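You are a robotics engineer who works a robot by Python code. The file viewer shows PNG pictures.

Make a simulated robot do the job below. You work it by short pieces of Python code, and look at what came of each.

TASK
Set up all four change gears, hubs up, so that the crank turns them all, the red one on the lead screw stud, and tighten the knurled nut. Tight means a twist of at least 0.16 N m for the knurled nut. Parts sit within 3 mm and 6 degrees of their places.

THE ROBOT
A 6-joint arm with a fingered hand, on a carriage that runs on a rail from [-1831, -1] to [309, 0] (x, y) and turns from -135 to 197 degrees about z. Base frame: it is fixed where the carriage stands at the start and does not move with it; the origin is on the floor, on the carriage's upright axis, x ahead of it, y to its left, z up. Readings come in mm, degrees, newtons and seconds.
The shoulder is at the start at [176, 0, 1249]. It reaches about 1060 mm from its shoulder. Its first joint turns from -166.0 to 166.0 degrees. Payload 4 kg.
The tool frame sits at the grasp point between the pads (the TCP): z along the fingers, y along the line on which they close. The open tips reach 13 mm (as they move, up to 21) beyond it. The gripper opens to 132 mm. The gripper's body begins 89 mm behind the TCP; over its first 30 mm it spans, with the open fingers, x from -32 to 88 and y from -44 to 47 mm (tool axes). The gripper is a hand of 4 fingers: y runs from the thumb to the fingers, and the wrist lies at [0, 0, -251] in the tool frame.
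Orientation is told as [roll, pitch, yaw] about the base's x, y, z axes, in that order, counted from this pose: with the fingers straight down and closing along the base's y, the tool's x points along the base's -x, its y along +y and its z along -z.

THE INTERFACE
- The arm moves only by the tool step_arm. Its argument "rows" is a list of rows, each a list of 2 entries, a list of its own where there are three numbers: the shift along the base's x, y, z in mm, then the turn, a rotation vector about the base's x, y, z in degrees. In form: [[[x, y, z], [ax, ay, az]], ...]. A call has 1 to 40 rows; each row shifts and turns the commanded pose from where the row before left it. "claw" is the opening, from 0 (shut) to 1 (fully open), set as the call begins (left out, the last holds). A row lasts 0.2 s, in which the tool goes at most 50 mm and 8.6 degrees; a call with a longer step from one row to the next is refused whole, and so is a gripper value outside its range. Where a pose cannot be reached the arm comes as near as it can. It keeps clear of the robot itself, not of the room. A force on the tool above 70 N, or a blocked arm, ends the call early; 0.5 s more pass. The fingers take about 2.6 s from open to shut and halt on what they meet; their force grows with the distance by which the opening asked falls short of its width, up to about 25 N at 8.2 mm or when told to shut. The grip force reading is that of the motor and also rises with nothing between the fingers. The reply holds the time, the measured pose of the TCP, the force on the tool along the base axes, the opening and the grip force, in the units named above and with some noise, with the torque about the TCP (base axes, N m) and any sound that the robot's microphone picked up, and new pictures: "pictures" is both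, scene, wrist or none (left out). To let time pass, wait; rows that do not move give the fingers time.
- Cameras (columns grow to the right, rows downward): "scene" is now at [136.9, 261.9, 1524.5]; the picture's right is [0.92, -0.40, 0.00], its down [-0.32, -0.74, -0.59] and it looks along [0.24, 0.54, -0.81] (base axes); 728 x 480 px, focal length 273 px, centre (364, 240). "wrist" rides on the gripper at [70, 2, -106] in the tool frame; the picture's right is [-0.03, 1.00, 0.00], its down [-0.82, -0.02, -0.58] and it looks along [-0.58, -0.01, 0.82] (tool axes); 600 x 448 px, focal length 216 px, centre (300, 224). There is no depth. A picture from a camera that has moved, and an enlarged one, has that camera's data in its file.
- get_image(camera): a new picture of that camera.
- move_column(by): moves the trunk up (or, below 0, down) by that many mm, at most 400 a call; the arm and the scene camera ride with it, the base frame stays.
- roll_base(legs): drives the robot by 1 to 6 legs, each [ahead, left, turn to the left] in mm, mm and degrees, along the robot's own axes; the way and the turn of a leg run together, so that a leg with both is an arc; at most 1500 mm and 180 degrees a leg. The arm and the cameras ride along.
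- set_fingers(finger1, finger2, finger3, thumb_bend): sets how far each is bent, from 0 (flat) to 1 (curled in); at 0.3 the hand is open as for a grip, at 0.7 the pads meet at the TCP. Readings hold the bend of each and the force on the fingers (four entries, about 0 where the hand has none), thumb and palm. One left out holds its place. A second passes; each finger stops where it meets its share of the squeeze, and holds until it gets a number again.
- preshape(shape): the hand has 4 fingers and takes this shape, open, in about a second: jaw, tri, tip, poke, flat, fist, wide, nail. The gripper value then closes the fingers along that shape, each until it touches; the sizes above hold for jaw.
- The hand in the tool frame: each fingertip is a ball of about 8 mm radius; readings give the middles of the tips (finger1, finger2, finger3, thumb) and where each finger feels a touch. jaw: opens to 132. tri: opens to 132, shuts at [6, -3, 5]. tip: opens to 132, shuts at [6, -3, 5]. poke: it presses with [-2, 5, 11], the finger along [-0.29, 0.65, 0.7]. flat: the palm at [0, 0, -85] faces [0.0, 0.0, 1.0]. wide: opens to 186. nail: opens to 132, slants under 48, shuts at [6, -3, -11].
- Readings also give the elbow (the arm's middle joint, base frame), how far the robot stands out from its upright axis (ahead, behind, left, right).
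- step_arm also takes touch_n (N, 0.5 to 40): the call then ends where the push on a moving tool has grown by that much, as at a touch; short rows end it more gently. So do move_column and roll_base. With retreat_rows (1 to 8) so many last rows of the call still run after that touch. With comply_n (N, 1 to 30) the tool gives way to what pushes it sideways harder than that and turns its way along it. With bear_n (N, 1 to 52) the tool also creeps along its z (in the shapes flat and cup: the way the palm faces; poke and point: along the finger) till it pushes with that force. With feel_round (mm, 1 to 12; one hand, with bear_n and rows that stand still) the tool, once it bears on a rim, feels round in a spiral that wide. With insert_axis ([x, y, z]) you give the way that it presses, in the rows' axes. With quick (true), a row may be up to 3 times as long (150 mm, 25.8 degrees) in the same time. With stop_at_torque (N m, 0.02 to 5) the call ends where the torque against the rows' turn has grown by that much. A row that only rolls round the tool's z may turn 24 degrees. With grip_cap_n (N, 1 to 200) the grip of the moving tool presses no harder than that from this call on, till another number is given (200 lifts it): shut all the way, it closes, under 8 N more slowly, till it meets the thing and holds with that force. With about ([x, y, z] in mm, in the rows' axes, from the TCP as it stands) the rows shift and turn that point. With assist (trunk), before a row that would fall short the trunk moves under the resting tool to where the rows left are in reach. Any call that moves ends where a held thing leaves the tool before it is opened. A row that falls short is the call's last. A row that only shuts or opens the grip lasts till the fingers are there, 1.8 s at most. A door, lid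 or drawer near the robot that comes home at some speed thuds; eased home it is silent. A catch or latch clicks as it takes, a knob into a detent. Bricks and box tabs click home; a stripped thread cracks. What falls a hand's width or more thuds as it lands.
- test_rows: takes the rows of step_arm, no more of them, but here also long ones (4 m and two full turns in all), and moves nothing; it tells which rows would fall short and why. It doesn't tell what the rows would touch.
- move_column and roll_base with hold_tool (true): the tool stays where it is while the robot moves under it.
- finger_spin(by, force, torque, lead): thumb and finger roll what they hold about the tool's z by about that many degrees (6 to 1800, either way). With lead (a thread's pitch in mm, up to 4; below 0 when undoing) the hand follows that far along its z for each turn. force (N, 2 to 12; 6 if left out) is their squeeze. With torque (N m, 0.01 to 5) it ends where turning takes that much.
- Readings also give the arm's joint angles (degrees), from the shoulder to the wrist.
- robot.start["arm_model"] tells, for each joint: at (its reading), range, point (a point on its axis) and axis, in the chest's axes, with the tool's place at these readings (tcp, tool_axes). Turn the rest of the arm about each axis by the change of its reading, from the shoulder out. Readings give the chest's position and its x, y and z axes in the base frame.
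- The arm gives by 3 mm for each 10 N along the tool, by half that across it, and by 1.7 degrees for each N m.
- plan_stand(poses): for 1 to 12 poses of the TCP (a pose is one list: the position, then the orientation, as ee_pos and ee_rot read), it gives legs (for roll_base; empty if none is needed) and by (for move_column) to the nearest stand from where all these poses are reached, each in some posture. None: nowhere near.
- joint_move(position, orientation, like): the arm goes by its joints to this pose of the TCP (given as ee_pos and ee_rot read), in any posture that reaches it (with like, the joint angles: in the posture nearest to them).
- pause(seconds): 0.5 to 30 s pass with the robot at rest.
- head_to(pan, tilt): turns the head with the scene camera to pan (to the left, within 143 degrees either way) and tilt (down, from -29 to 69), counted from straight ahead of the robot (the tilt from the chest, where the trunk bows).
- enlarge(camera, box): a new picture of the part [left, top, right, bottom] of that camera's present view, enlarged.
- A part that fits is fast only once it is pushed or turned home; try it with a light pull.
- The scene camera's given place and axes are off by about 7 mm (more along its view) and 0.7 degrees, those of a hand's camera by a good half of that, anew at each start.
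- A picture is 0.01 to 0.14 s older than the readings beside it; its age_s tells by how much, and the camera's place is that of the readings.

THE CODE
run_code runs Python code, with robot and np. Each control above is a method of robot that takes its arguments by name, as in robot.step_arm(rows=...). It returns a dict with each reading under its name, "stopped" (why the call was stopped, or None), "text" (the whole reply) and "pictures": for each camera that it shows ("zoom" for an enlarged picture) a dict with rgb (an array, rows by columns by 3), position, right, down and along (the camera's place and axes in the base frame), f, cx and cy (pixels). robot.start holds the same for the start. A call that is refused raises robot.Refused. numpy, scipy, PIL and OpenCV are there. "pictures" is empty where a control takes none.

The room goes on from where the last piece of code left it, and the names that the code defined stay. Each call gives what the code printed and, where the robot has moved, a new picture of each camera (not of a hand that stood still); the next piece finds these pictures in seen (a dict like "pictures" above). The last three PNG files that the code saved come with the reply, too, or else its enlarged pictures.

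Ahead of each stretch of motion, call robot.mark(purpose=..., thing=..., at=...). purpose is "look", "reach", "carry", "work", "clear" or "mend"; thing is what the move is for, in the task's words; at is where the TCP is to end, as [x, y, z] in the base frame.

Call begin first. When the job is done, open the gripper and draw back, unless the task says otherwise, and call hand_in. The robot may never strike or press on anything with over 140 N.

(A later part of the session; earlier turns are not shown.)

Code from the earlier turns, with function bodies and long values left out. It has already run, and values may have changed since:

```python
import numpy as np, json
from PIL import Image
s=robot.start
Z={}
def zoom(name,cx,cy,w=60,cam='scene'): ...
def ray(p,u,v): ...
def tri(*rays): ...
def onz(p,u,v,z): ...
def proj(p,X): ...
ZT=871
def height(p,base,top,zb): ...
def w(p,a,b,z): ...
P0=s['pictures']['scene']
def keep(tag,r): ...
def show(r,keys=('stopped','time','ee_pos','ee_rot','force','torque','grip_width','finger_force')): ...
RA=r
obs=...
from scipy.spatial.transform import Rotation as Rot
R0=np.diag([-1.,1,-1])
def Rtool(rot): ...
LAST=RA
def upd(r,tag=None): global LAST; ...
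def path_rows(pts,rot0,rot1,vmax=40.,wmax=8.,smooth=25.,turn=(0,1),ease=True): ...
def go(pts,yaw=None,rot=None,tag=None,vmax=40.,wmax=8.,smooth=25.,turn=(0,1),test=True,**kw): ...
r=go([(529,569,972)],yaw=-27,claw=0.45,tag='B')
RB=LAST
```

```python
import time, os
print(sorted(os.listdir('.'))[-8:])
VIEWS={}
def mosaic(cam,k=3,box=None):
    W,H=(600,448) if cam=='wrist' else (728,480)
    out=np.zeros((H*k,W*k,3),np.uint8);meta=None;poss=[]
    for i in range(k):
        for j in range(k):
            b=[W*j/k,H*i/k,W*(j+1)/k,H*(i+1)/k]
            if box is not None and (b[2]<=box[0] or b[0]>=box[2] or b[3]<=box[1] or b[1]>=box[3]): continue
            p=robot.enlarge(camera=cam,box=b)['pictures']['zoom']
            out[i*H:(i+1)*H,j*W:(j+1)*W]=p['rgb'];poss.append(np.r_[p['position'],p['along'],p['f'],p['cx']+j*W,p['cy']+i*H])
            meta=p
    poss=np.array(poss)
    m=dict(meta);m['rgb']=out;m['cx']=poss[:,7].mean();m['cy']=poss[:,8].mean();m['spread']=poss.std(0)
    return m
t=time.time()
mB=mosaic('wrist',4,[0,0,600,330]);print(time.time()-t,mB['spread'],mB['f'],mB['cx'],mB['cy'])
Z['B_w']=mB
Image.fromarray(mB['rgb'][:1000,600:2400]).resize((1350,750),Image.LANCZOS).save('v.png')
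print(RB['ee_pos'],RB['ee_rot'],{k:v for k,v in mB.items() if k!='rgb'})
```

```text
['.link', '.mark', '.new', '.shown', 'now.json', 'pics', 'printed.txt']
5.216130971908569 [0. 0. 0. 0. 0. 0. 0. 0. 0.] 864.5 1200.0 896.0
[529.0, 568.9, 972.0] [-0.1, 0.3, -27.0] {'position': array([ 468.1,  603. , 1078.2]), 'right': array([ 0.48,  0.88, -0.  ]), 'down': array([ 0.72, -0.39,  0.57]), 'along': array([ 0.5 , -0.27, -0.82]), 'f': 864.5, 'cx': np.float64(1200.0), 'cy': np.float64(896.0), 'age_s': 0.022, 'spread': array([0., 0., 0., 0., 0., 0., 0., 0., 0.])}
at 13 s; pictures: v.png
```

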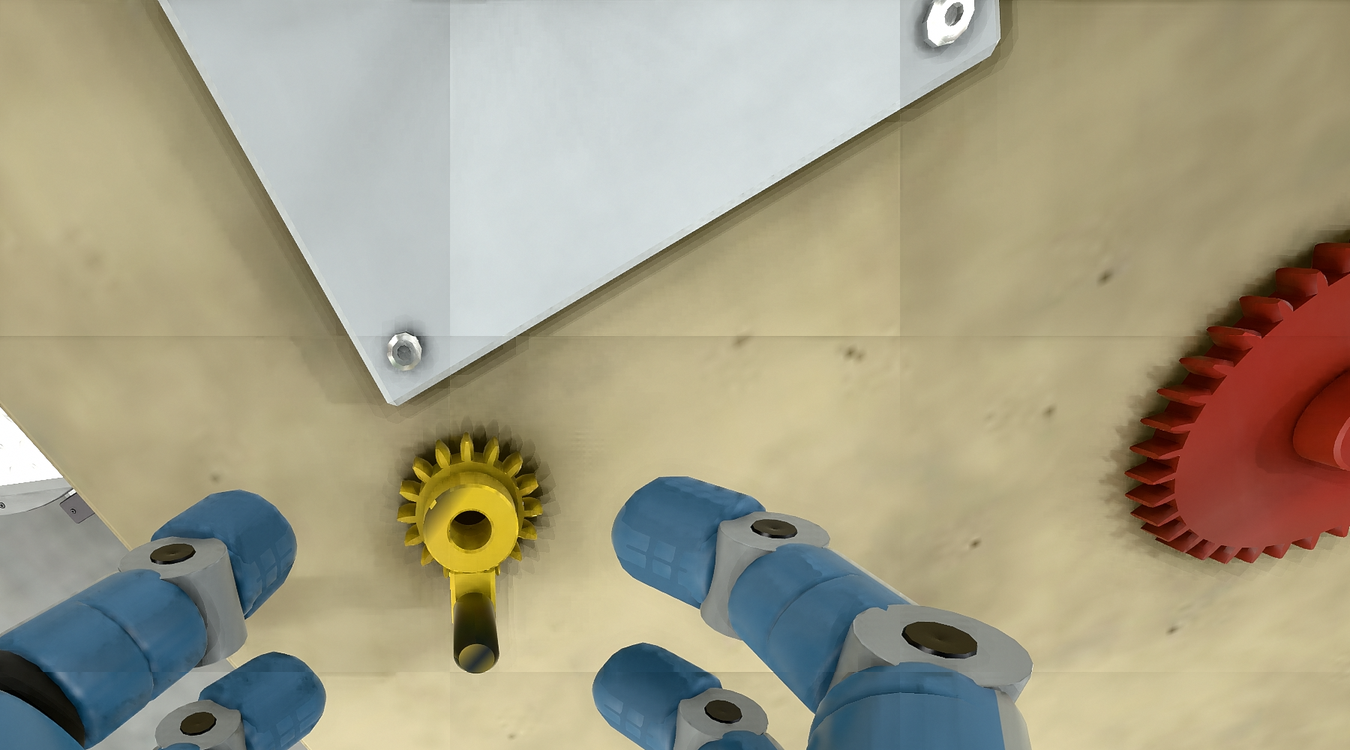

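```python
import cv2
from scipy import ndimage as ndi
from scipy.optimize import least_squares
from PIL import ImageDraw
print(sorted(os.listdir('pics'))[:60])
def sample(img,uv):
    return np.stack([ndi.map_coordinates(img[...,c],[uv[...,1]-.5,uv[...,0]-.5],order=1,mode='nearest') for c in range(img.shape[2])],-1)
def circ(c,r,th): return np.stack([c[0]+r*np.cos(th),c[1]+r*np.sin(th),np.full_like(th,c[2])],-1)
def fitcircle(p,c,r,win=0.6,arc=(0,360),pol=0,fixr=False,n=120,iters=3,sig=1.0):
    c=np.array(c,float);th=np.radians(np.linspace(arc[0],arc[1],n,endpoint=False))
    uv=proj(p,circ(c,r+win+1,np.linspace(0,6.28,30)))
    x0,y0=np.maximum(uv.min(0)-12,0).astype(int);x1,y1=(uv.max(0)+12).astype(int)
    img=cv2.GaussianBlur(p['rgb'][y0:y1,x0:x1].astype(np.float32),(0,0),sig)
    for it in range(iters):
        ds=np.linspace(-win,win,41)
        pts=np.stack([circ(c,r+d,th) for d in ds],1)
        I=sample(img,proj(p,pts)-[x0,y0])
        G=np.gradient(I,axis=1)
        g=np.linalg.norm(G,axis=2) if pol==0 else pol*G.mean(2)
        k=g[:,1:-1].argmax(1)+1;ii=np.arange(n)
        a,b,cc=g[ii,k-1],g[ii,k],g[ii,k+1]
        off=np.clip(.5*(a-cc)/(a-2*b+cc-1e-9),-1,1)
        rr=r+ds[k]+off*(ds[1]-ds[0]);wt=np.clip(b/np.median(b),0,1)*(k>1)*(k<39)
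        E=np.stack([c[0]+rr*np.cos(th),c[1]+rr*np.sin(th)],1)
        f=lambda x:wt*(np.linalg.norm(E-x[:2],axis=1)-(r if fixr else x[2]))
        o=least_squares(f,[c[0],c[1],r],loss='cauchy',f_scale=.05)
        c[:2]=o.x[:2];r=r if fixr else o.x[2];win=max(win*.6,.25)
    return c,r,float(np.median(np.abs(o.fun)))
def overlay(p,curves,box=None,scale=None,size=700,pts=()):
    if box is None:
        uv=np.concatenate([proj(p,c) for c in curves]);m=.15*np.ptp(uv,axis=0).max()+6
        box=[*(uv.min(0)-m),*(uv.max(0)+m)]
    box=[int(b) for b in box]
    sc=scale or size/max(box[2]-box[0],box[3]-box[1])
    im=Image.fromarray(p['rgb']).crop(box);im=im.resize((int(im.width*sc),int(im.height*sc)),Image.BICUBIC)
    d=ImageDraw.Draw(im);cols=['red','lime','cyan','magenta','white','orange']
    for i,c in enumerate(curves):
        for u,v in (proj(p,c)-box[:2])*sc: d.ellipse([u-1,v-1,u+1,v+1],fill=cols[i%6])
    for X in pts:
        u,v=(proj(p,X)-box[:2])*sc;d.line([u-5,v,u+5,v],fill='red');d.line([u,v-5,u,v+5],fill='red')
    return im
def sheet(ims,name='v.png',cols=3):
    w=max(i.width for i in ims);h=max(i.height for i in ims);rows=(len(ims)+cols-1)//cols
    S=Image.new('RGB',(w*min(cols,len(ims)),h*rows))
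    for k,i in enumerate(ims): S.paste(i,((k%cols)*w,(k//cols)*h))
    S.save(name)
TH=np.linspace(0,2*np.pi,48,endpoint=False)
OBS=[]  # (name, picture key, u, v, sigma px, angular radius or None)
def meas(name,key,u,v,z,r,add=True,**kw):
    p=Z[key];c,rr,e=fitcircle(p,onz(p,u,v,z),r,**kw)
    uv=proj(p,c);dep=(c-p['position'])@p['along']
    print(name,key,c,'r %.2f e %.3f'%(rr,e),uv)
    if add:
        global OBS
        OBS=[o for o in OBS if not(o[0]==name and o[1]==key)]+[(name,key,uv[0],uv[1],rr/dep)]
    return overlay(p,[circ(c,rr,TH)],size=300,pts=[c])
ims=[meas('yel','A_w_y',304,261.5,903,6.3,pol=1),meas('yel','B_w_y',305,192,903,6.3,pol=1),meas('yel','A_s_y',367,213,903,6.3,pol=1),meas('yel','yel',343,230,903,6.3,pol=1),
meas('hand','A_w_y',72,296,933,4.7),meas('hand','B_w_y',315,406,933,4.7),meas('hand','A_s_y',523,104,933,4.7),meas('hand','yel',469,170,933,4.7),
meas('C','A_w_c',455,253.5,916,5,pol=-1),meas('C','A_s_st',143.5,326.5,916,5,pol=-1),meas('C','studs',141,281,914,5,pol=-1),
meas('S2','A_w_c',177.5,214,916,5,pol=-1),meas('S2','A_s_st',287.5,318,916,5,pol=-1),meas('S2','studs',275,293,914,5,pol=-1),
meas('S3','A_w_l',477,247,926,5,pol=-1),meas('S3','A_s_st',404.5,162,926,5,pol=-1),meas('S3','studs',402,161,924,5,pol=-1),
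meas('scr1','A_w_y',534,190,894,2),meas('scr1','B_w',600+405/.75,353/.75,894,2),meas('scr1','A_s_y',145,315,894,2),
]
sheet(ims,cols=5)
```

```text
['000_scene.json', '000_scene.png', '000_wrist.json', '000_wrist.png', '001_scene.json', '001_scene.png', '001_wrist.json', '001_wrist.png', '002_zoom.json', '002_zoom.png', '003_zoom.json', '003_zoom.png', '004_zoom.json', '004_zoom.png', '005_zoom.json', '005_zoom.png', '006_zoom.json', '006_zoom.png', '007_zoom.json', '007_zoom.png', '008_zoom.json', '008_zoom.png', '009_zoom.json', '009_zoom.png', '010_zoom.json', '010_zoom.png', '011_zoom.json', '011_zoom.png', '012_zoom.json', '012_zoom.png', '014_scene.json', '014_scene.png', '014_wrist.json', '014_wrist.png', '028_scene.json', '028_scene.png', '028_wrist.json', '028_wrist.png', '029_scene.json', '029_scene.png', '031_scene.json', '031_scene.png', '032_scene.json', '032_scene.png', '032_wrist.json', '032_wrist.png', '033_zoom.json', '033_zoom.png', '034_zoom.json', '034_zoom.png', '035_zoom.json', '035_zoom.png', '036_zoom.json', '036_zoom.png', '037_zoom.json', '037_zoom.png', '038_zoom.json', '038_zoom.png', '045_scene.json', '045_scene.png']
yel A_w_y [533.08 570.02 903.  ] r 6.10 e 0.034 [305.45 263.2 ]
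yel B_w_y [535.08 573.06 903.  ] r 6.00 e 0.027 [304.57 193.44]
yel A_s_y [527.9  569.17 903.  ] r 6.03 e 0.040 [367.13 214.34]
yel yel [526.42 567.76 903.  ] r 6.06 e 0.047 [343.36 231.74]
hand A_w_y [554.97 559.15 933.  ] r 4.92 e 0.036 [ 71.19 296.82]
hand B_w_y [556.89 562.71 933.  ] r 4.80 e 0.016 [314.35 407.46]
hand A_s_y [549.59 557.74 933.  ] r 4.87 e 0.047 [525.15 104.33]
hand yel [548.37 556.33 933.  ] r 4.90 e 0.043 [469.26 170.72]
C A_w_c [259.52 656.75 916.  ] r 4.80 e 0.020 [455.19 254.16]
C A_s_st [260.46 656.08 916.  ] r 4.65 e 0.041 [142.97 326.27]
C studs [258.82 655.93 914.  ] r 4.64 e 0.070 [141.65 280.61]
S2 A_w_c [303.83 631.37 916.  ] r 4.79 e 0.020 [177.65 214.4 ]
S2 A_s_st [303.62 631.79 916.  ] r 4.66 e 0.047 [287.19 318.23]
S2 studs [302.2  631.59 914.  ] r 4.69 e 0.067 [275.54 292.16]
S3 A_w_l [370.19 660.09 926.  ] r 4.86 e 0.031 [477.19 247.88]
S3 A_s_st [368.68 660.9  926.  ] r 4.70 e 0.062 [404.77 162.8 ]
S3 studs [367.51 660.85 924.  ] r 4.64 e 0.049 [402.32 161.64]
scr1 A_w_y [487.36 576.72 894.  ] r 1.75 e 0.023 [533.1  191.65]
scr1 B_w [487.21 578.74 894.  ] r 1.76 e 0.026 [1138.62  470.51]
scr1 A_s_y [482.95 578.9  894.  ] r 1.66 e 0.039 [145.02 313.61]
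at 13 s; pictures: v.png
```

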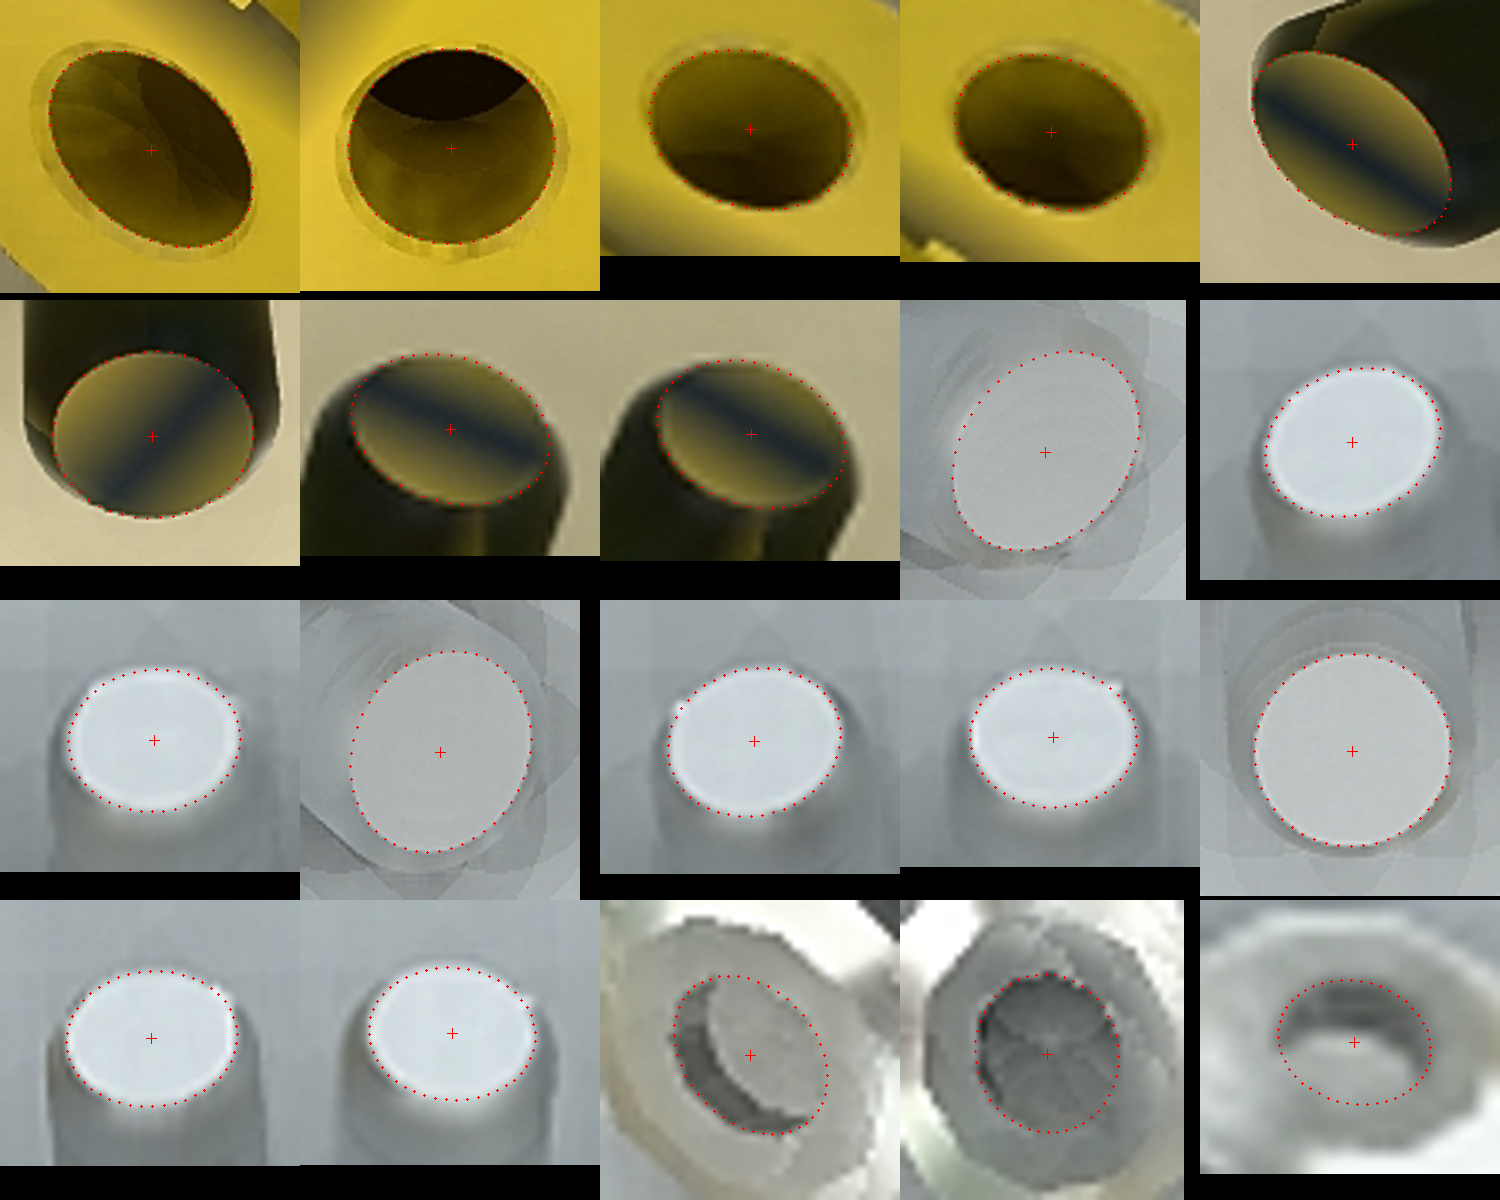

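```python
def load(n):
    j=json.load(open(f'pics/{n}.json'));p={k:(np.array(v) if isinstance(v,list) else v) for k,v in j.items()};p['rgb']=np.array(Image.open(f'pics/{n}.png').convert('RGB'));return p
print(open('pics/032_wrist.json').read())
Z['A_w']=load('032_wrist');Z['0_w']=s['pictures']['wrist'];Z['0_s']=P0
Z['B_s']=mosaic('scene',4,[0,120,728,480])
def rectify(p,z,x0,x1,y0,y1,res=0.5):
    xs=np.arange(x0,x1,res);ys=np.arange(y1,y0,-res);X,Y=np.meshgrid(xs,ys)
    P=np.stack([X,Y,np.full_like(X,z)],-1);uv=proj(p,P).astype(np.float32)
    uv[((P-p['position'])@p['along'])<=0]=-100
    return cv2.remap(p['rgb'],uv[...,0]-.5,uv[...,1]-.5,cv2.INTER_CUBIC)
ims=[Image.fromarray(rectify(Z[k],877,200,900,460,960,1.)) for k in ('B_s','B_w','A_w','w2')]
sheet(ims,cols=2)
```

```text
{"position": [344.2, 577.4, 1171.9], "right": [-0.923, 0.3849, 0.0011], "down": [0.3145, 0.7525, 0.5786], "along": [0.2219, 0.5343, -0.8156], "f": 216.1, "cx": 300.0, "cy": 224.0, "age_s": 0.052}
at 13 s; pictures: v.png
```

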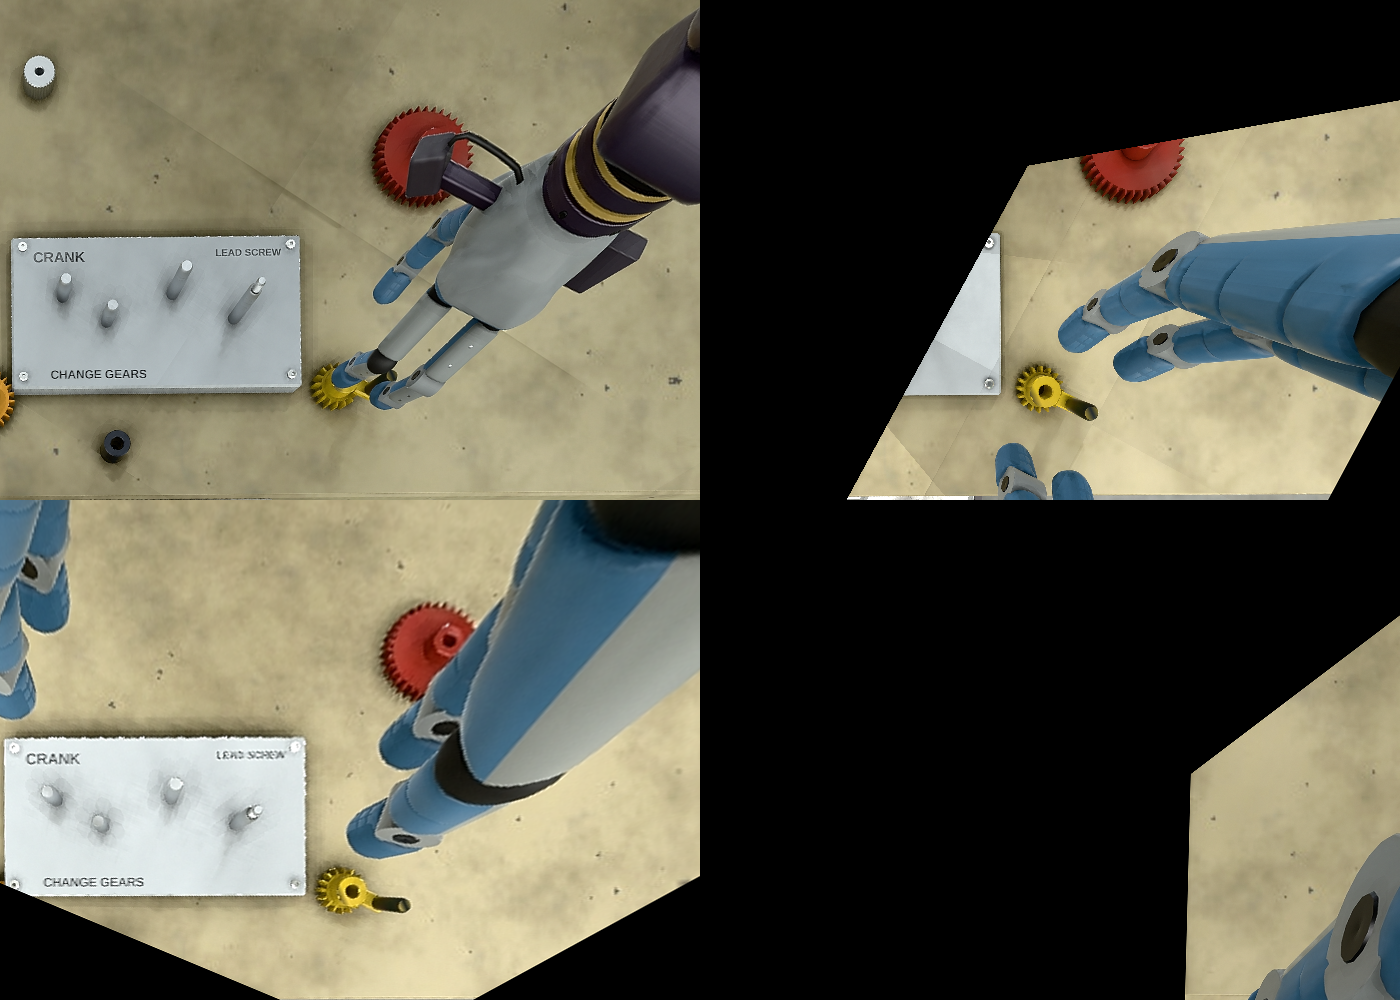

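```python
WR=set(['A_w','A_w_c','A_w_l','A_w_y','B_w','B_w_y','B_w_f','0_w','w1','w2'])
def iswrist(key): return Z[key]['rgb'].shape[1]%600==0
CAL=dict(w=np.zeros(6),s=np.zeros(6),views={})
def vid(p): return tuple(np.round(p['position'],1))
def corr(p,wrist,cal=None,useview=True):
    cal=cal or CAL
    x=cal['w' if wrist else 's'];M=np.stack([p['right'],p['down'],p['along']],1)
    U,_,Vt=np.linalg.svd(M);M=U@Vt
    pos=p['position']+M@x[:3];M=M@Rot.from_rotvec(x[3:],degrees=True).as_matrix()
    if useview and vid(p) in cal['views']:
        v=cal['views'][vid(p)];pos=pos+v[:3];M=Rot.from_rotvec(v[3:],degrees=True).as_matrix()@M
    q=dict(p);q['position']=pos;q['right'],q['down'],q['along']=M.T;return q
def C(key): return corr(Z[key],iswrist(key))
def specks(key,z,res=.5,box=(-100,940,470,1000),thr=5):
    p=C(key);im=rectify(p,z,*box,res).astype(np.float32)
    sm=cv2.GaussianBlur(im,(0,0),1.0/res)
    R,G,B=sm[...,0],sm[...,1],sm[...,2]
    tan=(R>70)&(R-B>12)&(R-B<80)&(R-G>-6)&(R-G<25)&(B>.5*R)
    tan=ndi.binary_closing(tan,iterations=int(2/res));tan=ndi.binary_erosion(tan,iterations=int(7/res))
    g=np.log(im.mean(2)+5)*100;d=cv2.GaussianBlur(g,(0,0),3/res)-cv2.GaussianBlur(g,(0,0),1/res)
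    pk=(d==ndi.maximum_filter(d,int(8/res)))&(d>thr)&tan
    out=[]
    for i,j in zip(*np.nonzero(pk)):
        k=int(2.5/res);w_=np.clip(d[i-k:i+k+1,j-k:j+k+1]-.4*d[i,j],0,None)
        a,b=ndi.center_of_mass(w_);X=np.array([box[0]+(j-k+b)*res,box[3]-(i-k+a)*res,z])
        dep=(X-p['position'])@p['along'];mmpx=np.linalg.norm(X-p['position'])**2/abs(X[2]-p['position'][2])/p['f']*(dep/np.linalg.norm(X-p['position']))
        out.append((X,proj(p,X),d[i,j],mmpx))
    return out
def match_specks(keys,z,tol):
    L=[(k,*o) for k in keys for o in specks(k,z)]
    L.sort(key=lambda o:-o[3]);T=[]
    for k,X,uv,st,mm in L:
        best=None
        for t in T:
            dd=np.linalg.norm(np.mean([q[1] for q in t],0)-X)
            if dd<tol and k not in [q[0] for q in t] and (best is None or dd<best[0]): best=(dd,t)
        if best: best[1].append((k,X,uv,mm))
        else: T.append([(k,X,uv,mm)])
    return [t for t in T if len(set(vid(Z[q[0]]) for q in t))>1]
def BA(T,verbose=True):
    global CAL,PTS,ZT
    names=sorted(set(o[0] for o in OBS))
    names=[n for n in names if len(set(vid(Z[o[1]]) for o in OBS if o[0]==n))>1]
    ob=[(names.index(o[0]),o[1],o[2],o[3],None) for o in OBS if o[0] in names]
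    X0=[tri(*[ray(C(o[1]),o[2],o[3]) for o in OBS if o[0]==n])[0] for n in names]
    nn=len(names)
    for i,t in enumerate(T):
        X0.append(np.mean([q[1] for q in t],0))
        ob+=[(nn+i,q[0],q[2][0],q[2][1],q[3]) for q in t]
    X0=np.array(X0);keys=sorted(set(o[1] for o in ob));vs=sorted(set(vid(Z[k]) for k in keys))
    vw={vid(Z[k]):iswrist(k) for k in keys}
    grp={k:(np.array([o[0] for o in ob if o[1]==k]),np.array([o[2:4] for o in ob if o[1]==k]),np.array([-1 if o[4] is None else o[4] for o in ob if o[1]==k])) for k in keys}
    def unpack(x):
        cal=dict(w=x[:6],s=x[6:12],views={v:x[13+6*i:19+6*i] for i,v in enumerate(vs)})
        o=13+6*len(vs);X=np.zeros_like(X0);X[:nn]=x[o:o+3*nn].reshape(-1,3);X[nn:,:2]=x[o+3*nn:].reshape(-1,2);X[nn:,2]=x[12]
        return cal,X
    def f(x,det=False):
        cal,X=unpack(x);res=[];D={}
        for k in keys:
            p=corr(Z[k],iswrist(k),cal);idx,uv,mm=grp[k]
            dep=(X[idx]-p['position'])@p['along'];e=(proj(p,X[idx])-uv)*(dep/p['f'])[:,None]
            sg=np.where(mm<0,np.hypot(.04,.3*dep/p['f']),np.hypot(.25,.35*mm))
            e2=e/sg[:,None];nr=np.linalg.norm(e2,axis=1,keepdims=True)+1e-9
            res.append((e2*np.sqrt(4*np.log1p(nr**2/4))/nr).ravel());D[k]=(idx,e)
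        if det: return D
        res.append(x[:6]/[2.5,2.5,3.5,.35,.35,.35]);res.append(x[6:12]/[5,5,8,.6,.6,.6])
        for i,v in enumerate(vs): res.append(x[13+6*i:19+6*i]/([.2,.2,.2,.06,.06,.06] if vw[v] else [.7,.7,.7,.12,.12,.12]))
        return np.concatenate(res)
    x0=np.r_[CAL['w'],CAL['s'],X0[nn:,2].mean() if len(T) else ZT,np.concatenate([CAL['views'].get(v,np.zeros(6)) for v in vs]),X0[:nn].ravel(),X0[nn:,:2].ravel()]
    o=least_squares(f,x0,method='lm',max_nfev=40*len(x0))
    CAL,X=unpack(o.x);PTS=dict(zip(names,X[:nn]));ZT=o.x[12]
    if verbose:
        sd=np.sqrt(np.diag(np.linalg.inv(o.jac.T@o.jac)))
        print('cost',o.cost*2,len(o.fun)-len(x0),'ZT',ZT,sd[12]);print('w',CAL['w'],sd[:6]);print('s',CAL['s'],sd[6:12])
        for v in vs: print(' view',np.array(v),CAL['views'][v])
        oo=13+6*len(vs)
        for i,n in enumerate(names): print(n,X[i],sd[oo+3*i:oo+3*i+3])
        for k,(idx,e) in f(o.x,True).items(): print(k,len(idx),'med',np.median(np.linalg.norm(e,axis=1)).round(2),{names[i]:round(float(np.linalg.norm(q)),2) for i,q in zip(idx,e) if i<nn})
SK=['B_s','B_w','A_w','w2','s_corner','0_s','studs','org','A_s_st','A_s_sp']
T=match_specks(SK,877,8);print(len(T));BA(T,False)
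T=match_specks(SK,ZT,2.5);print(len(T));BA(T)
```

```text
65
67
cost 42.490211365579505 285 ZT 876.310037312912 2.650647020705767
w [-1.55  0.09  1.93 -0.12 -0.11  0.29] [0.31 1.5  2.11 0.07 0.08 0.08]
s [ 3.69 -1.1  -7.48  0.26  0.08  0.65] [1.1  1.93 2.03 0.1  0.12 0.11]
 view [ 136.9  261.9 1524.5] [-0.08  0.02 -0.03  0.03  0.01  0.  ]
 view [ 194.2  327.5 1406.2] [ 0.02 -0.1  -0.02 -0.    0.   -0.02]
 view [ 194.3  327.5 1406.2] [ 0.1   0.    0.11 -0.01 -0.   -0.01]
 view [ 344.2  577.4 1171.9] [-0.01  0.01 -0.2  -0.02  0.02  0.01]
 view [ 468.1  603.  1078.2] [-0.02  0.02  0.2  -0.   -0.   -0.01]
 view [ 570.1  121.9 1301.7] [ 0.02 -0.03 -0.   -0.01 -0.03 -0.01]
C [263.19 656.67 919.37] [0.45 0.49 2.64]
S2 [306.53 631.57 919.27] [0.38 0.41 2.64]
S3 [371.46 658.36 932.12] [0.37 0.4  2.64]
hand [560.9  558.7  926.12] [0.37 0.39 2.64]
scr1 [487.54 577.09 895.1 ] [0.31 0.33 2.65]
yel [537.4  570.02 897.26] [0.35 0.38 2.65]
0_s 50 med 0.8 {}
A_s_sp 3 med 0.07 {}
A_s_st 8 med 0.04 {'C': 0.01, 'S2': 0.02, 'S3': 0.04}
A_s_y 3 med 0.01 {'yel': 0.0, 'hand': 0.01, 'scr1': 0.03}
A_w 36 med 0.15 {}
A_w_c 2 med 0.01 {'C': 0.01, 'S2': 0.01}
A_w_l 1 med 0.0 {'S3': 0.0}
A_w_y 3 med 0.02 {'yel': 0.01, 'hand': 0.02, 'scr1': 0.03}
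B_s 59 med 0.06 {}
B_w 16 med 0.04 {'scr1': 0.04}
B_w_y 2 med 0.03 {'yel': 0.01, 'hand': 0.04}
org 7 med 0.06 {}
s_corner 11 med 0.07 {}
studs 7 med 0.04 {'C': 0.03, 'S2': 0.0, 'S3': 0.03}
w2 9 med 0.07 {}
yel 2 med 0.01 {'yel': 0.0, 'hand': 0.03}
at 13 s; pictures: none, as the robot has not moved
```

```python
def tipsW(r): return np.array(r['ee_pos'])+np.array(r['fingertips'])@Rtool(r['ee_rot']).T
def ballsil(p,c,r):
    d=c-p['position'];d/=np.linalg.norm(d);a=np.cross(d,[0,0,1.]);a/=np.linalg.norm(a);b=np.cross(d,a)
    return c+r*(np.cos(TH)[:,None]*a+np.sin(TH)[:,None]*b)
p=C('B_w');tw=tipsW(RB)
im1=overlay(p,[ballsil(p,c,8) for c in tw],box=[700,560,1750,1100],scale=1.3)
p=C('B_s_h');im2=overlay(p,[ballsil(p,c,8) for c in tw],box=[220,200,520,470],scale=2.3)
Y=PTS['yel'];H_=PTS['hand'];print('handle r',np.linalg.norm((H_-Y)[:2]),np.degrees(np.arctan2(*(H_-Y)[1::-1])))
def cz(c,z,r): return circ(np.array([c[0],c[1],z]),r,TH)
ims=[]
for k in ('B_w_y','A_w_y'):
    p=C(k);ims.append(overlay(p,[cz(Y,ZT+22,14),cz(Y,ZT+10,14),cz(Y,ZT+10,22.5),cz(Y,ZT,22.5),cz(H_,ZT+22,6)],size=680))
sheet([im1],'v1.png');sheet(ims+[im2],'v2.png')
```

```text
handle r 26.081759805726403 -25.718676731074346
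at 13 s; pictures: v1.png
```

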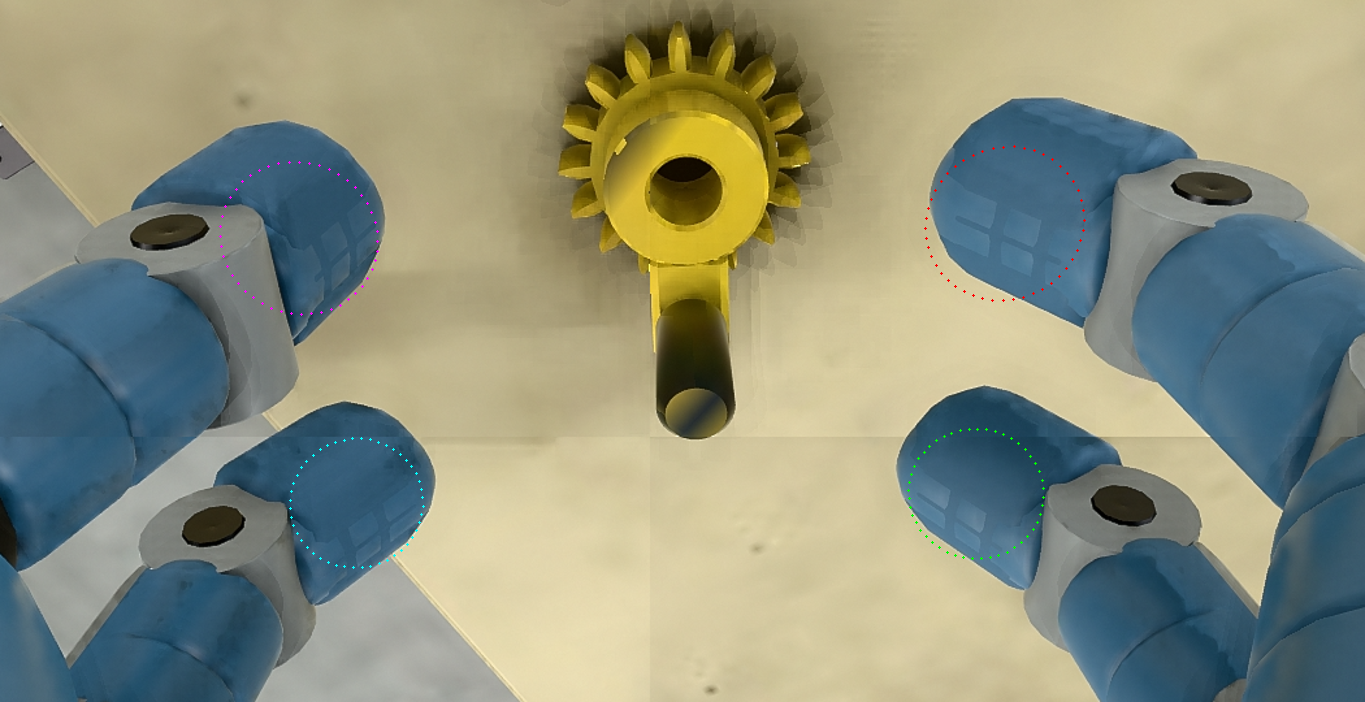

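View /workdir/runs/start0/v2.png

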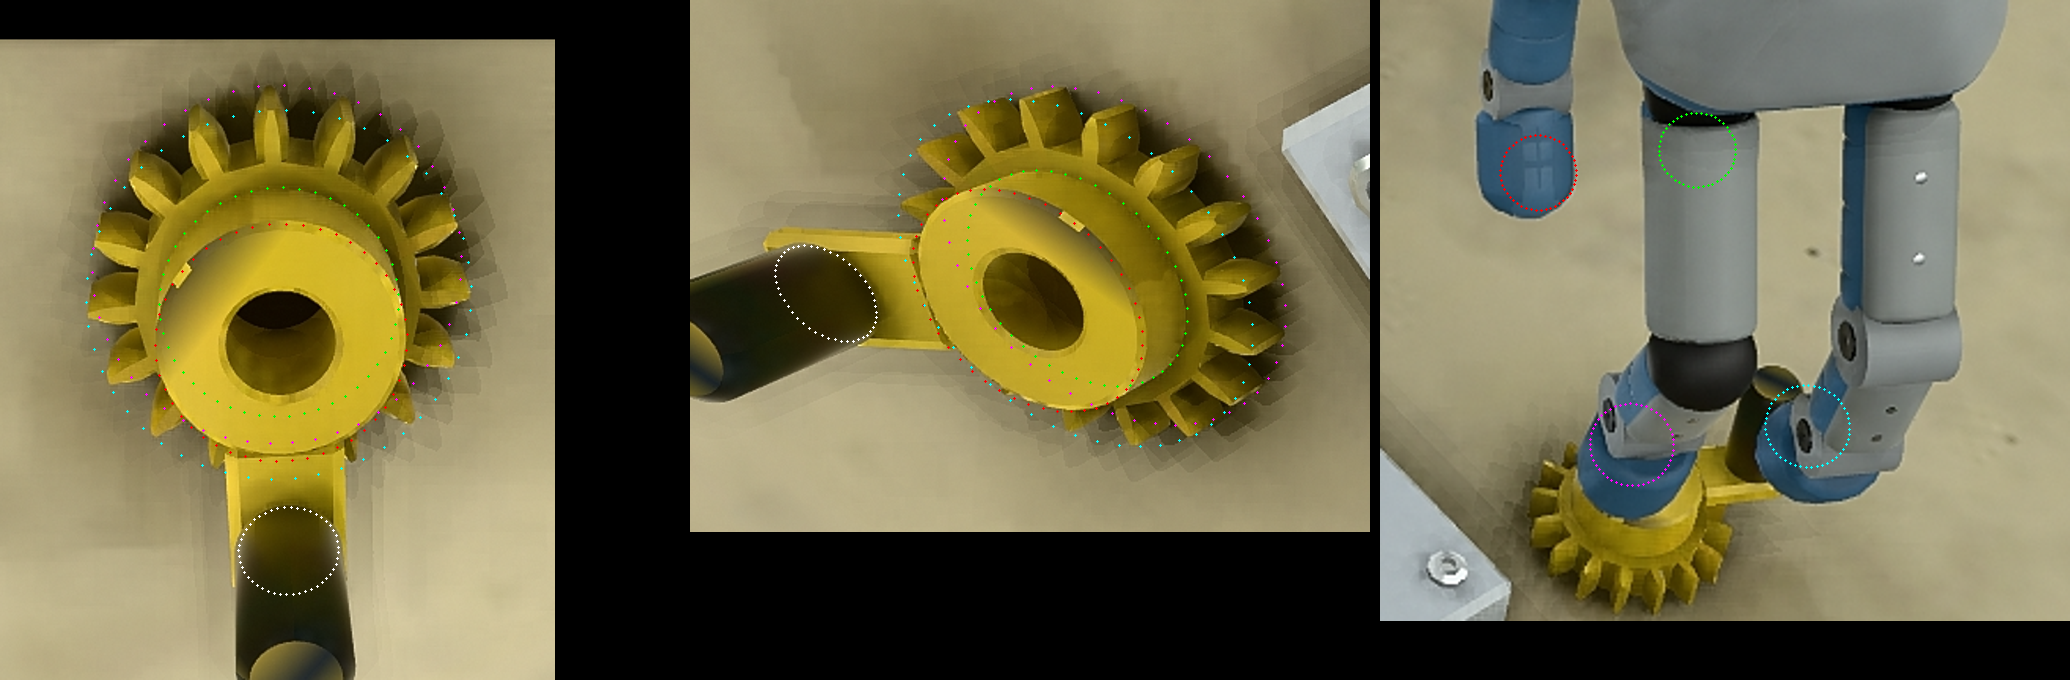

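```python
Z['A_s']=load('032_scene')
zoom('B_s_wr',450,160,120)
def wristaxis(r):
    W=np.array(r['ee_pos'])+Rtool(r['ee_rot'])@[0,0,-251.3]
    az=np.arctan2(*(W-np.array(r['chest position']))[1::-1]);return W,np.array([-np.sin(az),np.cos(az),0]),np.array([np.cos(az),np.sin(az),0])
ims=[]
for key,r_,box in (('A_s',RA,[285,40,395,180]),('B_s_wr',RB,[180,0,560,480])):
    W,ax,fw=wristaxis(r_);p=C(key)
    line=W+np.linspace(-60,60,25)[:,None]*ax
    rings=[W+o*ax+30*(np.cos(TH)[:,None]*fw+np.sin(TH)[:,None]*[0,0,1]) for o in (45,)]
    ims.append(overlay(p,[line]+rings,box=box,size=900))
sheet(ims)
```

```text
B_s_wr (480, 728, 3) 1656.0 -157.2 724.8 6.06 times; it has an f, cx and cy of its own
at 13 s; pictures: v.png
```

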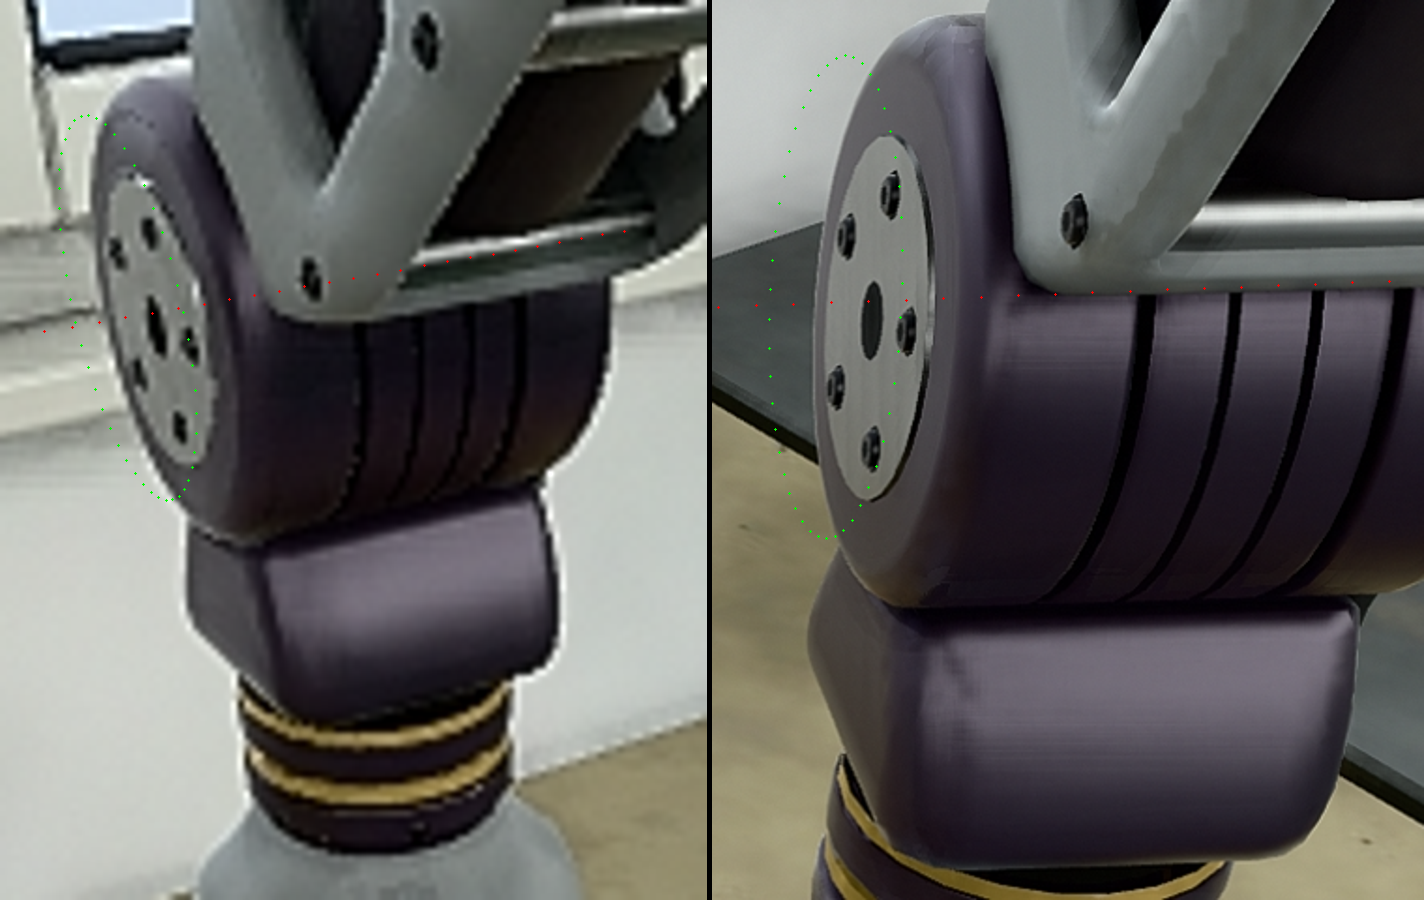

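```python
import inspect
ZPRIOR=[879.0,0.05]
src_BA=None
def BA(T,verbose=True,showv=False):
    global CAL,PTS,ZT
    names=sorted(set(o[0] for o in OBS))
    names=[n for n in names if len(set(vid(Z[o[1]]) for o in OBS if o[0]==n))>1]
    ob=[(names.index(o[0]),o[1],o[2],o[3],None) for o in OBS if o[0] in names]
    X0=[tri(*[ray(C(o[1]),o[2],o[3]) for o in OBS if o[0]==n])[0] for n in names]
    nn=len(names)
    for i,t in enumerate(T):
        X0.append(np.mean([q[1] for q in t],0))
        ob+=[(nn+i,q[0],q[2][0],q[2][1],q[3]) for q in t]
    X0=np.array(X0);keys=sorted(set(o[1] for o in ob));vs=sorted(set(vid(Z[k]) for k in keys))
    vw={vid(Z[k]):iswrist(k) for k in keys}
    grp={k:(np.array([o[0] for o in ob if o[1]==k]),np.array([o[2:4] for o in ob if o[1]==k]),np.array([-1 if o[4] is None else o[4] for o in ob if o[1]==k])) for k in keys}
    def unpack(x):
        cal=dict(w=x[:6],s=x[6:12],views={v:x[13+6*i:19+6*i] for i,v in enumerate(vs)})
        o=13+6*len(vs);X=np.zeros_like(X0);X[:nn]=x[o:o+3*nn].reshape(-1,3);X[nn:,:2]=x[o+3*nn:].reshape(-1,2);X[nn:,2]=x[12]
        return cal,X
    def f(x,det=False):
        cal,X=unpack(x);res=[];D={}
        for k in keys:
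            p=corr(Z[k],iswrist(k),cal);idx,uv,mm=grp[k]
            dep=(X[idx]-p['position'])@p['along'];e=(proj(p,X[idx])-uv)*(dep/p['f'])[:,None]
            sg=np.where(mm<0,np.hypot(.04,.3*dep/p['f']),np.hypot(.15,.3*mm))
            e2=e/sg[:,None];nr=np.linalg.norm(e2,axis=1,keepdims=True)+1e-9
            res.append((e2*np.sqrt(4*np.log1p(nr**2/4))/nr).ravel());D[k]=(idx,e)
        if det: return D
        res.append(x[:6]/[2.5,2.5,3.5,.35,.35,.35]);res.append(x[6:12]/[5,5,8,.6,.6,.6]);res.append([(x[12]-ZPRIOR[0])/ZPRIOR[1]])
        for i,v in enumerate(vs): res.append(x[13+6*i:19+6*i]/([.15,.15,.15,.05,.05,.05] if vw[v] else [.7,.7,.7,.12,.12,.12]))
        return np.concatenate(res)
    x0=np.r_[CAL['w'],CAL['s'],ZT,np.concatenate([CAL['views'].get(v,np.zeros(6)) for v in vs]),X0[:nn].ravel(),X0[nn:,:2].ravel()]
    o=least_squares(f,x0,method='lm',max_nfev=40*len(x0))
    CAL,X=unpack(o.x);PTS=dict(zip(names,X[:nn]));ZT=o.x[12]
    if verbose:
        sd=np.sqrt(np.diag(np.linalg.inv(o.jac.T@o.jac)))
        print('cost',o.cost*2,len(o.fun)-len(x0),'ZT',ZT,sd[12]);print('w',CAL['w'],sd[:6]);print('s',CAL['s'],sd[6:12])
        for v in vs:
            if showv or np.abs(CAL['views'][v][:3]).max()>.3: print(' view',np.array(v),CAL['views'][v])
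        oo=13+6*len(vs)
        for i,n in enumerate(names): print(n,X[i],sd[oo+3*i:oo+3*i+3])
        for k,(idx,e) in f(o.x,True).items():
            bad={names[i]:round(float(np.linalg.norm(q)),2) for i,q in zip(idx,e) if i<nn and np.linalg.norm(q)>.12}
            if bad: print(k,bad)
BA(T)
Y=PTS['yel'];H_=PTS['hand'];ang=np.degrees(np.arctan2(*(H_-Y)[1::-1]))
tx=Rtool([0,0,ang])[:,0]
G=np.r_[(Y-10*tx)[:2],ZT+24.5];print(G,ang)
robot.mark(purpose='reach',thing='yellow crank gear',at=list(G))
r=go([G+[0,0,35],G+[0,0,8]],yaw=ang,claw=0.38,vmax=18,smooth=15)
r=go([G],yaw=ang,vmax=4,touch_n=4,tag='C0');print(r['fingertips'],r['finger forces'])
```

```text
cost 60.90424275607341 286 ZT 878.9989945796157 0.04999073452421997
w [-1.6   1.62 -0.19 -0.12 -0.11  0.3 ] [0.25 0.35 0.33 0.05 0.06 0.07]
s [ 3.62 -2.94 -9.28  0.26  0.09  0.66] [0.94 0.85 1.01 0.09 0.11 0.1 ]
C [263.3  656.65 922.07] [0.37 0.39 0.27]
S2 [306.61 631.55 921.97] [0.31 0.33 0.29]
S3 [371.53 658.32 934.82] [0.31 0.33 0.38]
hand [560.89 558.64 928.84] [0.3  0.32 0.22]
scr1 [487.56 577.04 897.81] [0.25 0.27 0.23]
yel [537.4  569.96 899.98] [0.28 0.31 0.22]
[546.41 565.62 903.5 ] -25.72834160961905
{'stopped': None, 'time': 14.3, 'ee_pos': [546.2, 566.0, 910.5], 'ee_rot': [0.2, -0.2, -25.9], 'force': [-0.4, -0.5, 0.3], 'torque': [-0.01, -0.03, 0.05], 'grip_width': 48.9, 'finger_force': 0.1}
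{'stopped': None, 'time': 15.1, 'ee_pos': [546.4, 565.3, 904.2], 'ee_rot': [-0.3, -0.2, -25.5], 'force': [0.4, 0.4, 0.1], 'torque': [-0.03, 0.01, -0.05], 'grip_width': 48.9, 'finger_force': 0.1}
[[18.4, 33.1, 4.6], [-18.3, 32.7, 5.9], [-17.9, -32.9, 4.8], [17.8, -33.1, 6.1]] [0.0, 0.1, 0.1, 0.0, 0.1, 0.1]
at 15 s; pictures: scene, wrist
```

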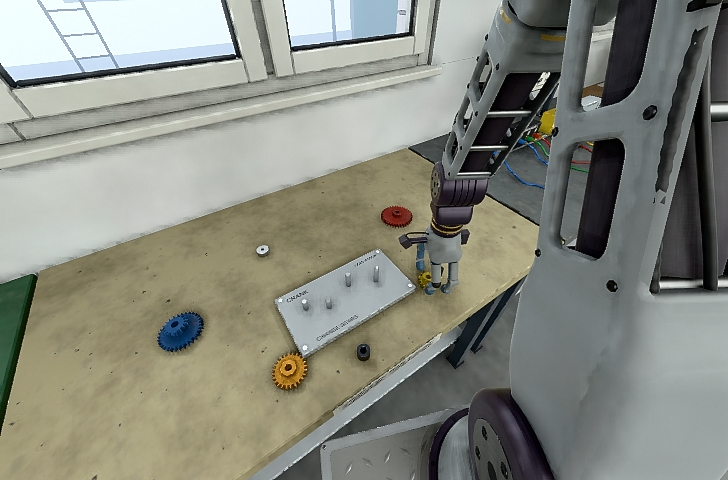

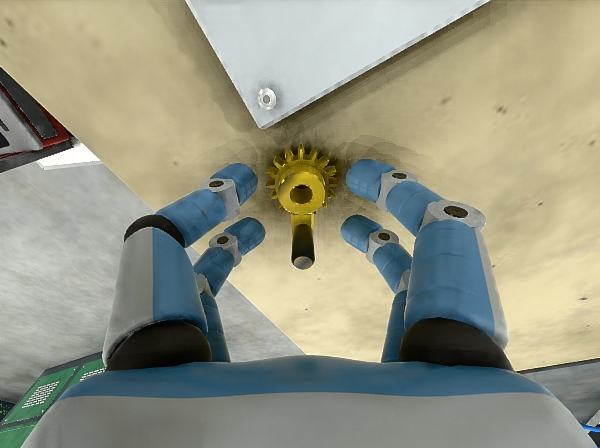

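```python
RC0=LAST
Z['C0_w']=mosaic('wrist',4,[0,0,600,330])
def measX(name,key,X,r,**kw):
    u,v=proj(C(key),np.array(X,float));p=C(key)
    c,rr,e=fitcircle(p,np.array(X,float),r,**kw)
    uv=proj(p,c);print(name,key,'d',c-np.array(X),'r %.2f e %.3f'%(rr,e))
    global OBS
    OBS=[o for o in OBS if not(o[0]==name and o[1]==key)]+[(name,key,uv[0],uv[1],None)]
    return overlay(p,[circ(c,rr,TH)],size=300,pts=[c])
ims=[measX('yel','C0_w',PTS['yel'],6.15,pol=1,win=1.0),measX('hand','C0_w',PTS['hand'],4.9),measX('scr1','C0_w',PTS['scr1'],1.75)]
r=robot.step_arm(rows=[[[0,0,0],[0,0,0]]]*2,claw=0.0,grip_cap_n=16);upd(r);print(r['text'])
zoom('C1_w',302,200,150,'wrist')
sheet(ims+[Image.fromarray(Z['C1_w']['rgb'])],cols=2)
```

```text
yel C0_w d [ 0.49 -0.93  0.  ] r 6.22 e 0.021
hand C0_w d [-0.08  0.62  0.  ] r 5.08 e 0.020
scr1 C0_w d [ 0.14 -0.81  0.  ] r 1.71 e 0.026
time: 16.8
ee_pos: [546.6, 565.6, 904.5]
ee_rot: [-0.2, -0.2, -25.5]
force: [0.2, 0.1, 1.0]
mean force: [-0.03, 0.01, 0.17]
torque: [0.0, -0.04, 0.01]
grip_width: 16.4
finger_force: 8.3
shape: tri
bend: [0.61, 0.66, 0.66, 0.64]
finger forces: [0.4, 2.0, 1.7, 0.0, 0.5, 0.1]
fingertips: [[17.6, 22.2, 5.5], [-18.6, 13.8, 5.4], [-17.4, -13.4, 5.9], [18.2, -19.9, 5.6]]
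touch: [[18.3, 21.4, 15.4], [-17.7, 6.7, 5.7], [-17.7, -6.6, 6.0], [15.2, -13.7, 5.8]]
joint angles: [10.9, 22.9, 0.0, 136.4, -0.6, 20.9, -6.2]
elbow: [454.8, 420.9, 1491.3]
joints allow a turn about the tool's z of: [180.0, -160.0]
trunk travel left (down, up): [-433.0, 195.0]
robot x, y, heading: [252.8, -3.9, 69.0]
stands out: [695.0, 959.0, 2203.0, 315.0]
chest position: [349.2, 251.0, 1116.8]
chest axes: [[0.3611, 0.9325, 0.0], [-0.9325, 0.3611, 0.0], [0.0, 0.0, 1.0]]
head pan, tilt: [-11.9, 44.9]
C1_w (448, 600, 3) 864.5 292.0 320.0 4.00 times; it has an f, cx and cy of its own
at 17 s; pictures: scene, wrist, v.png
```

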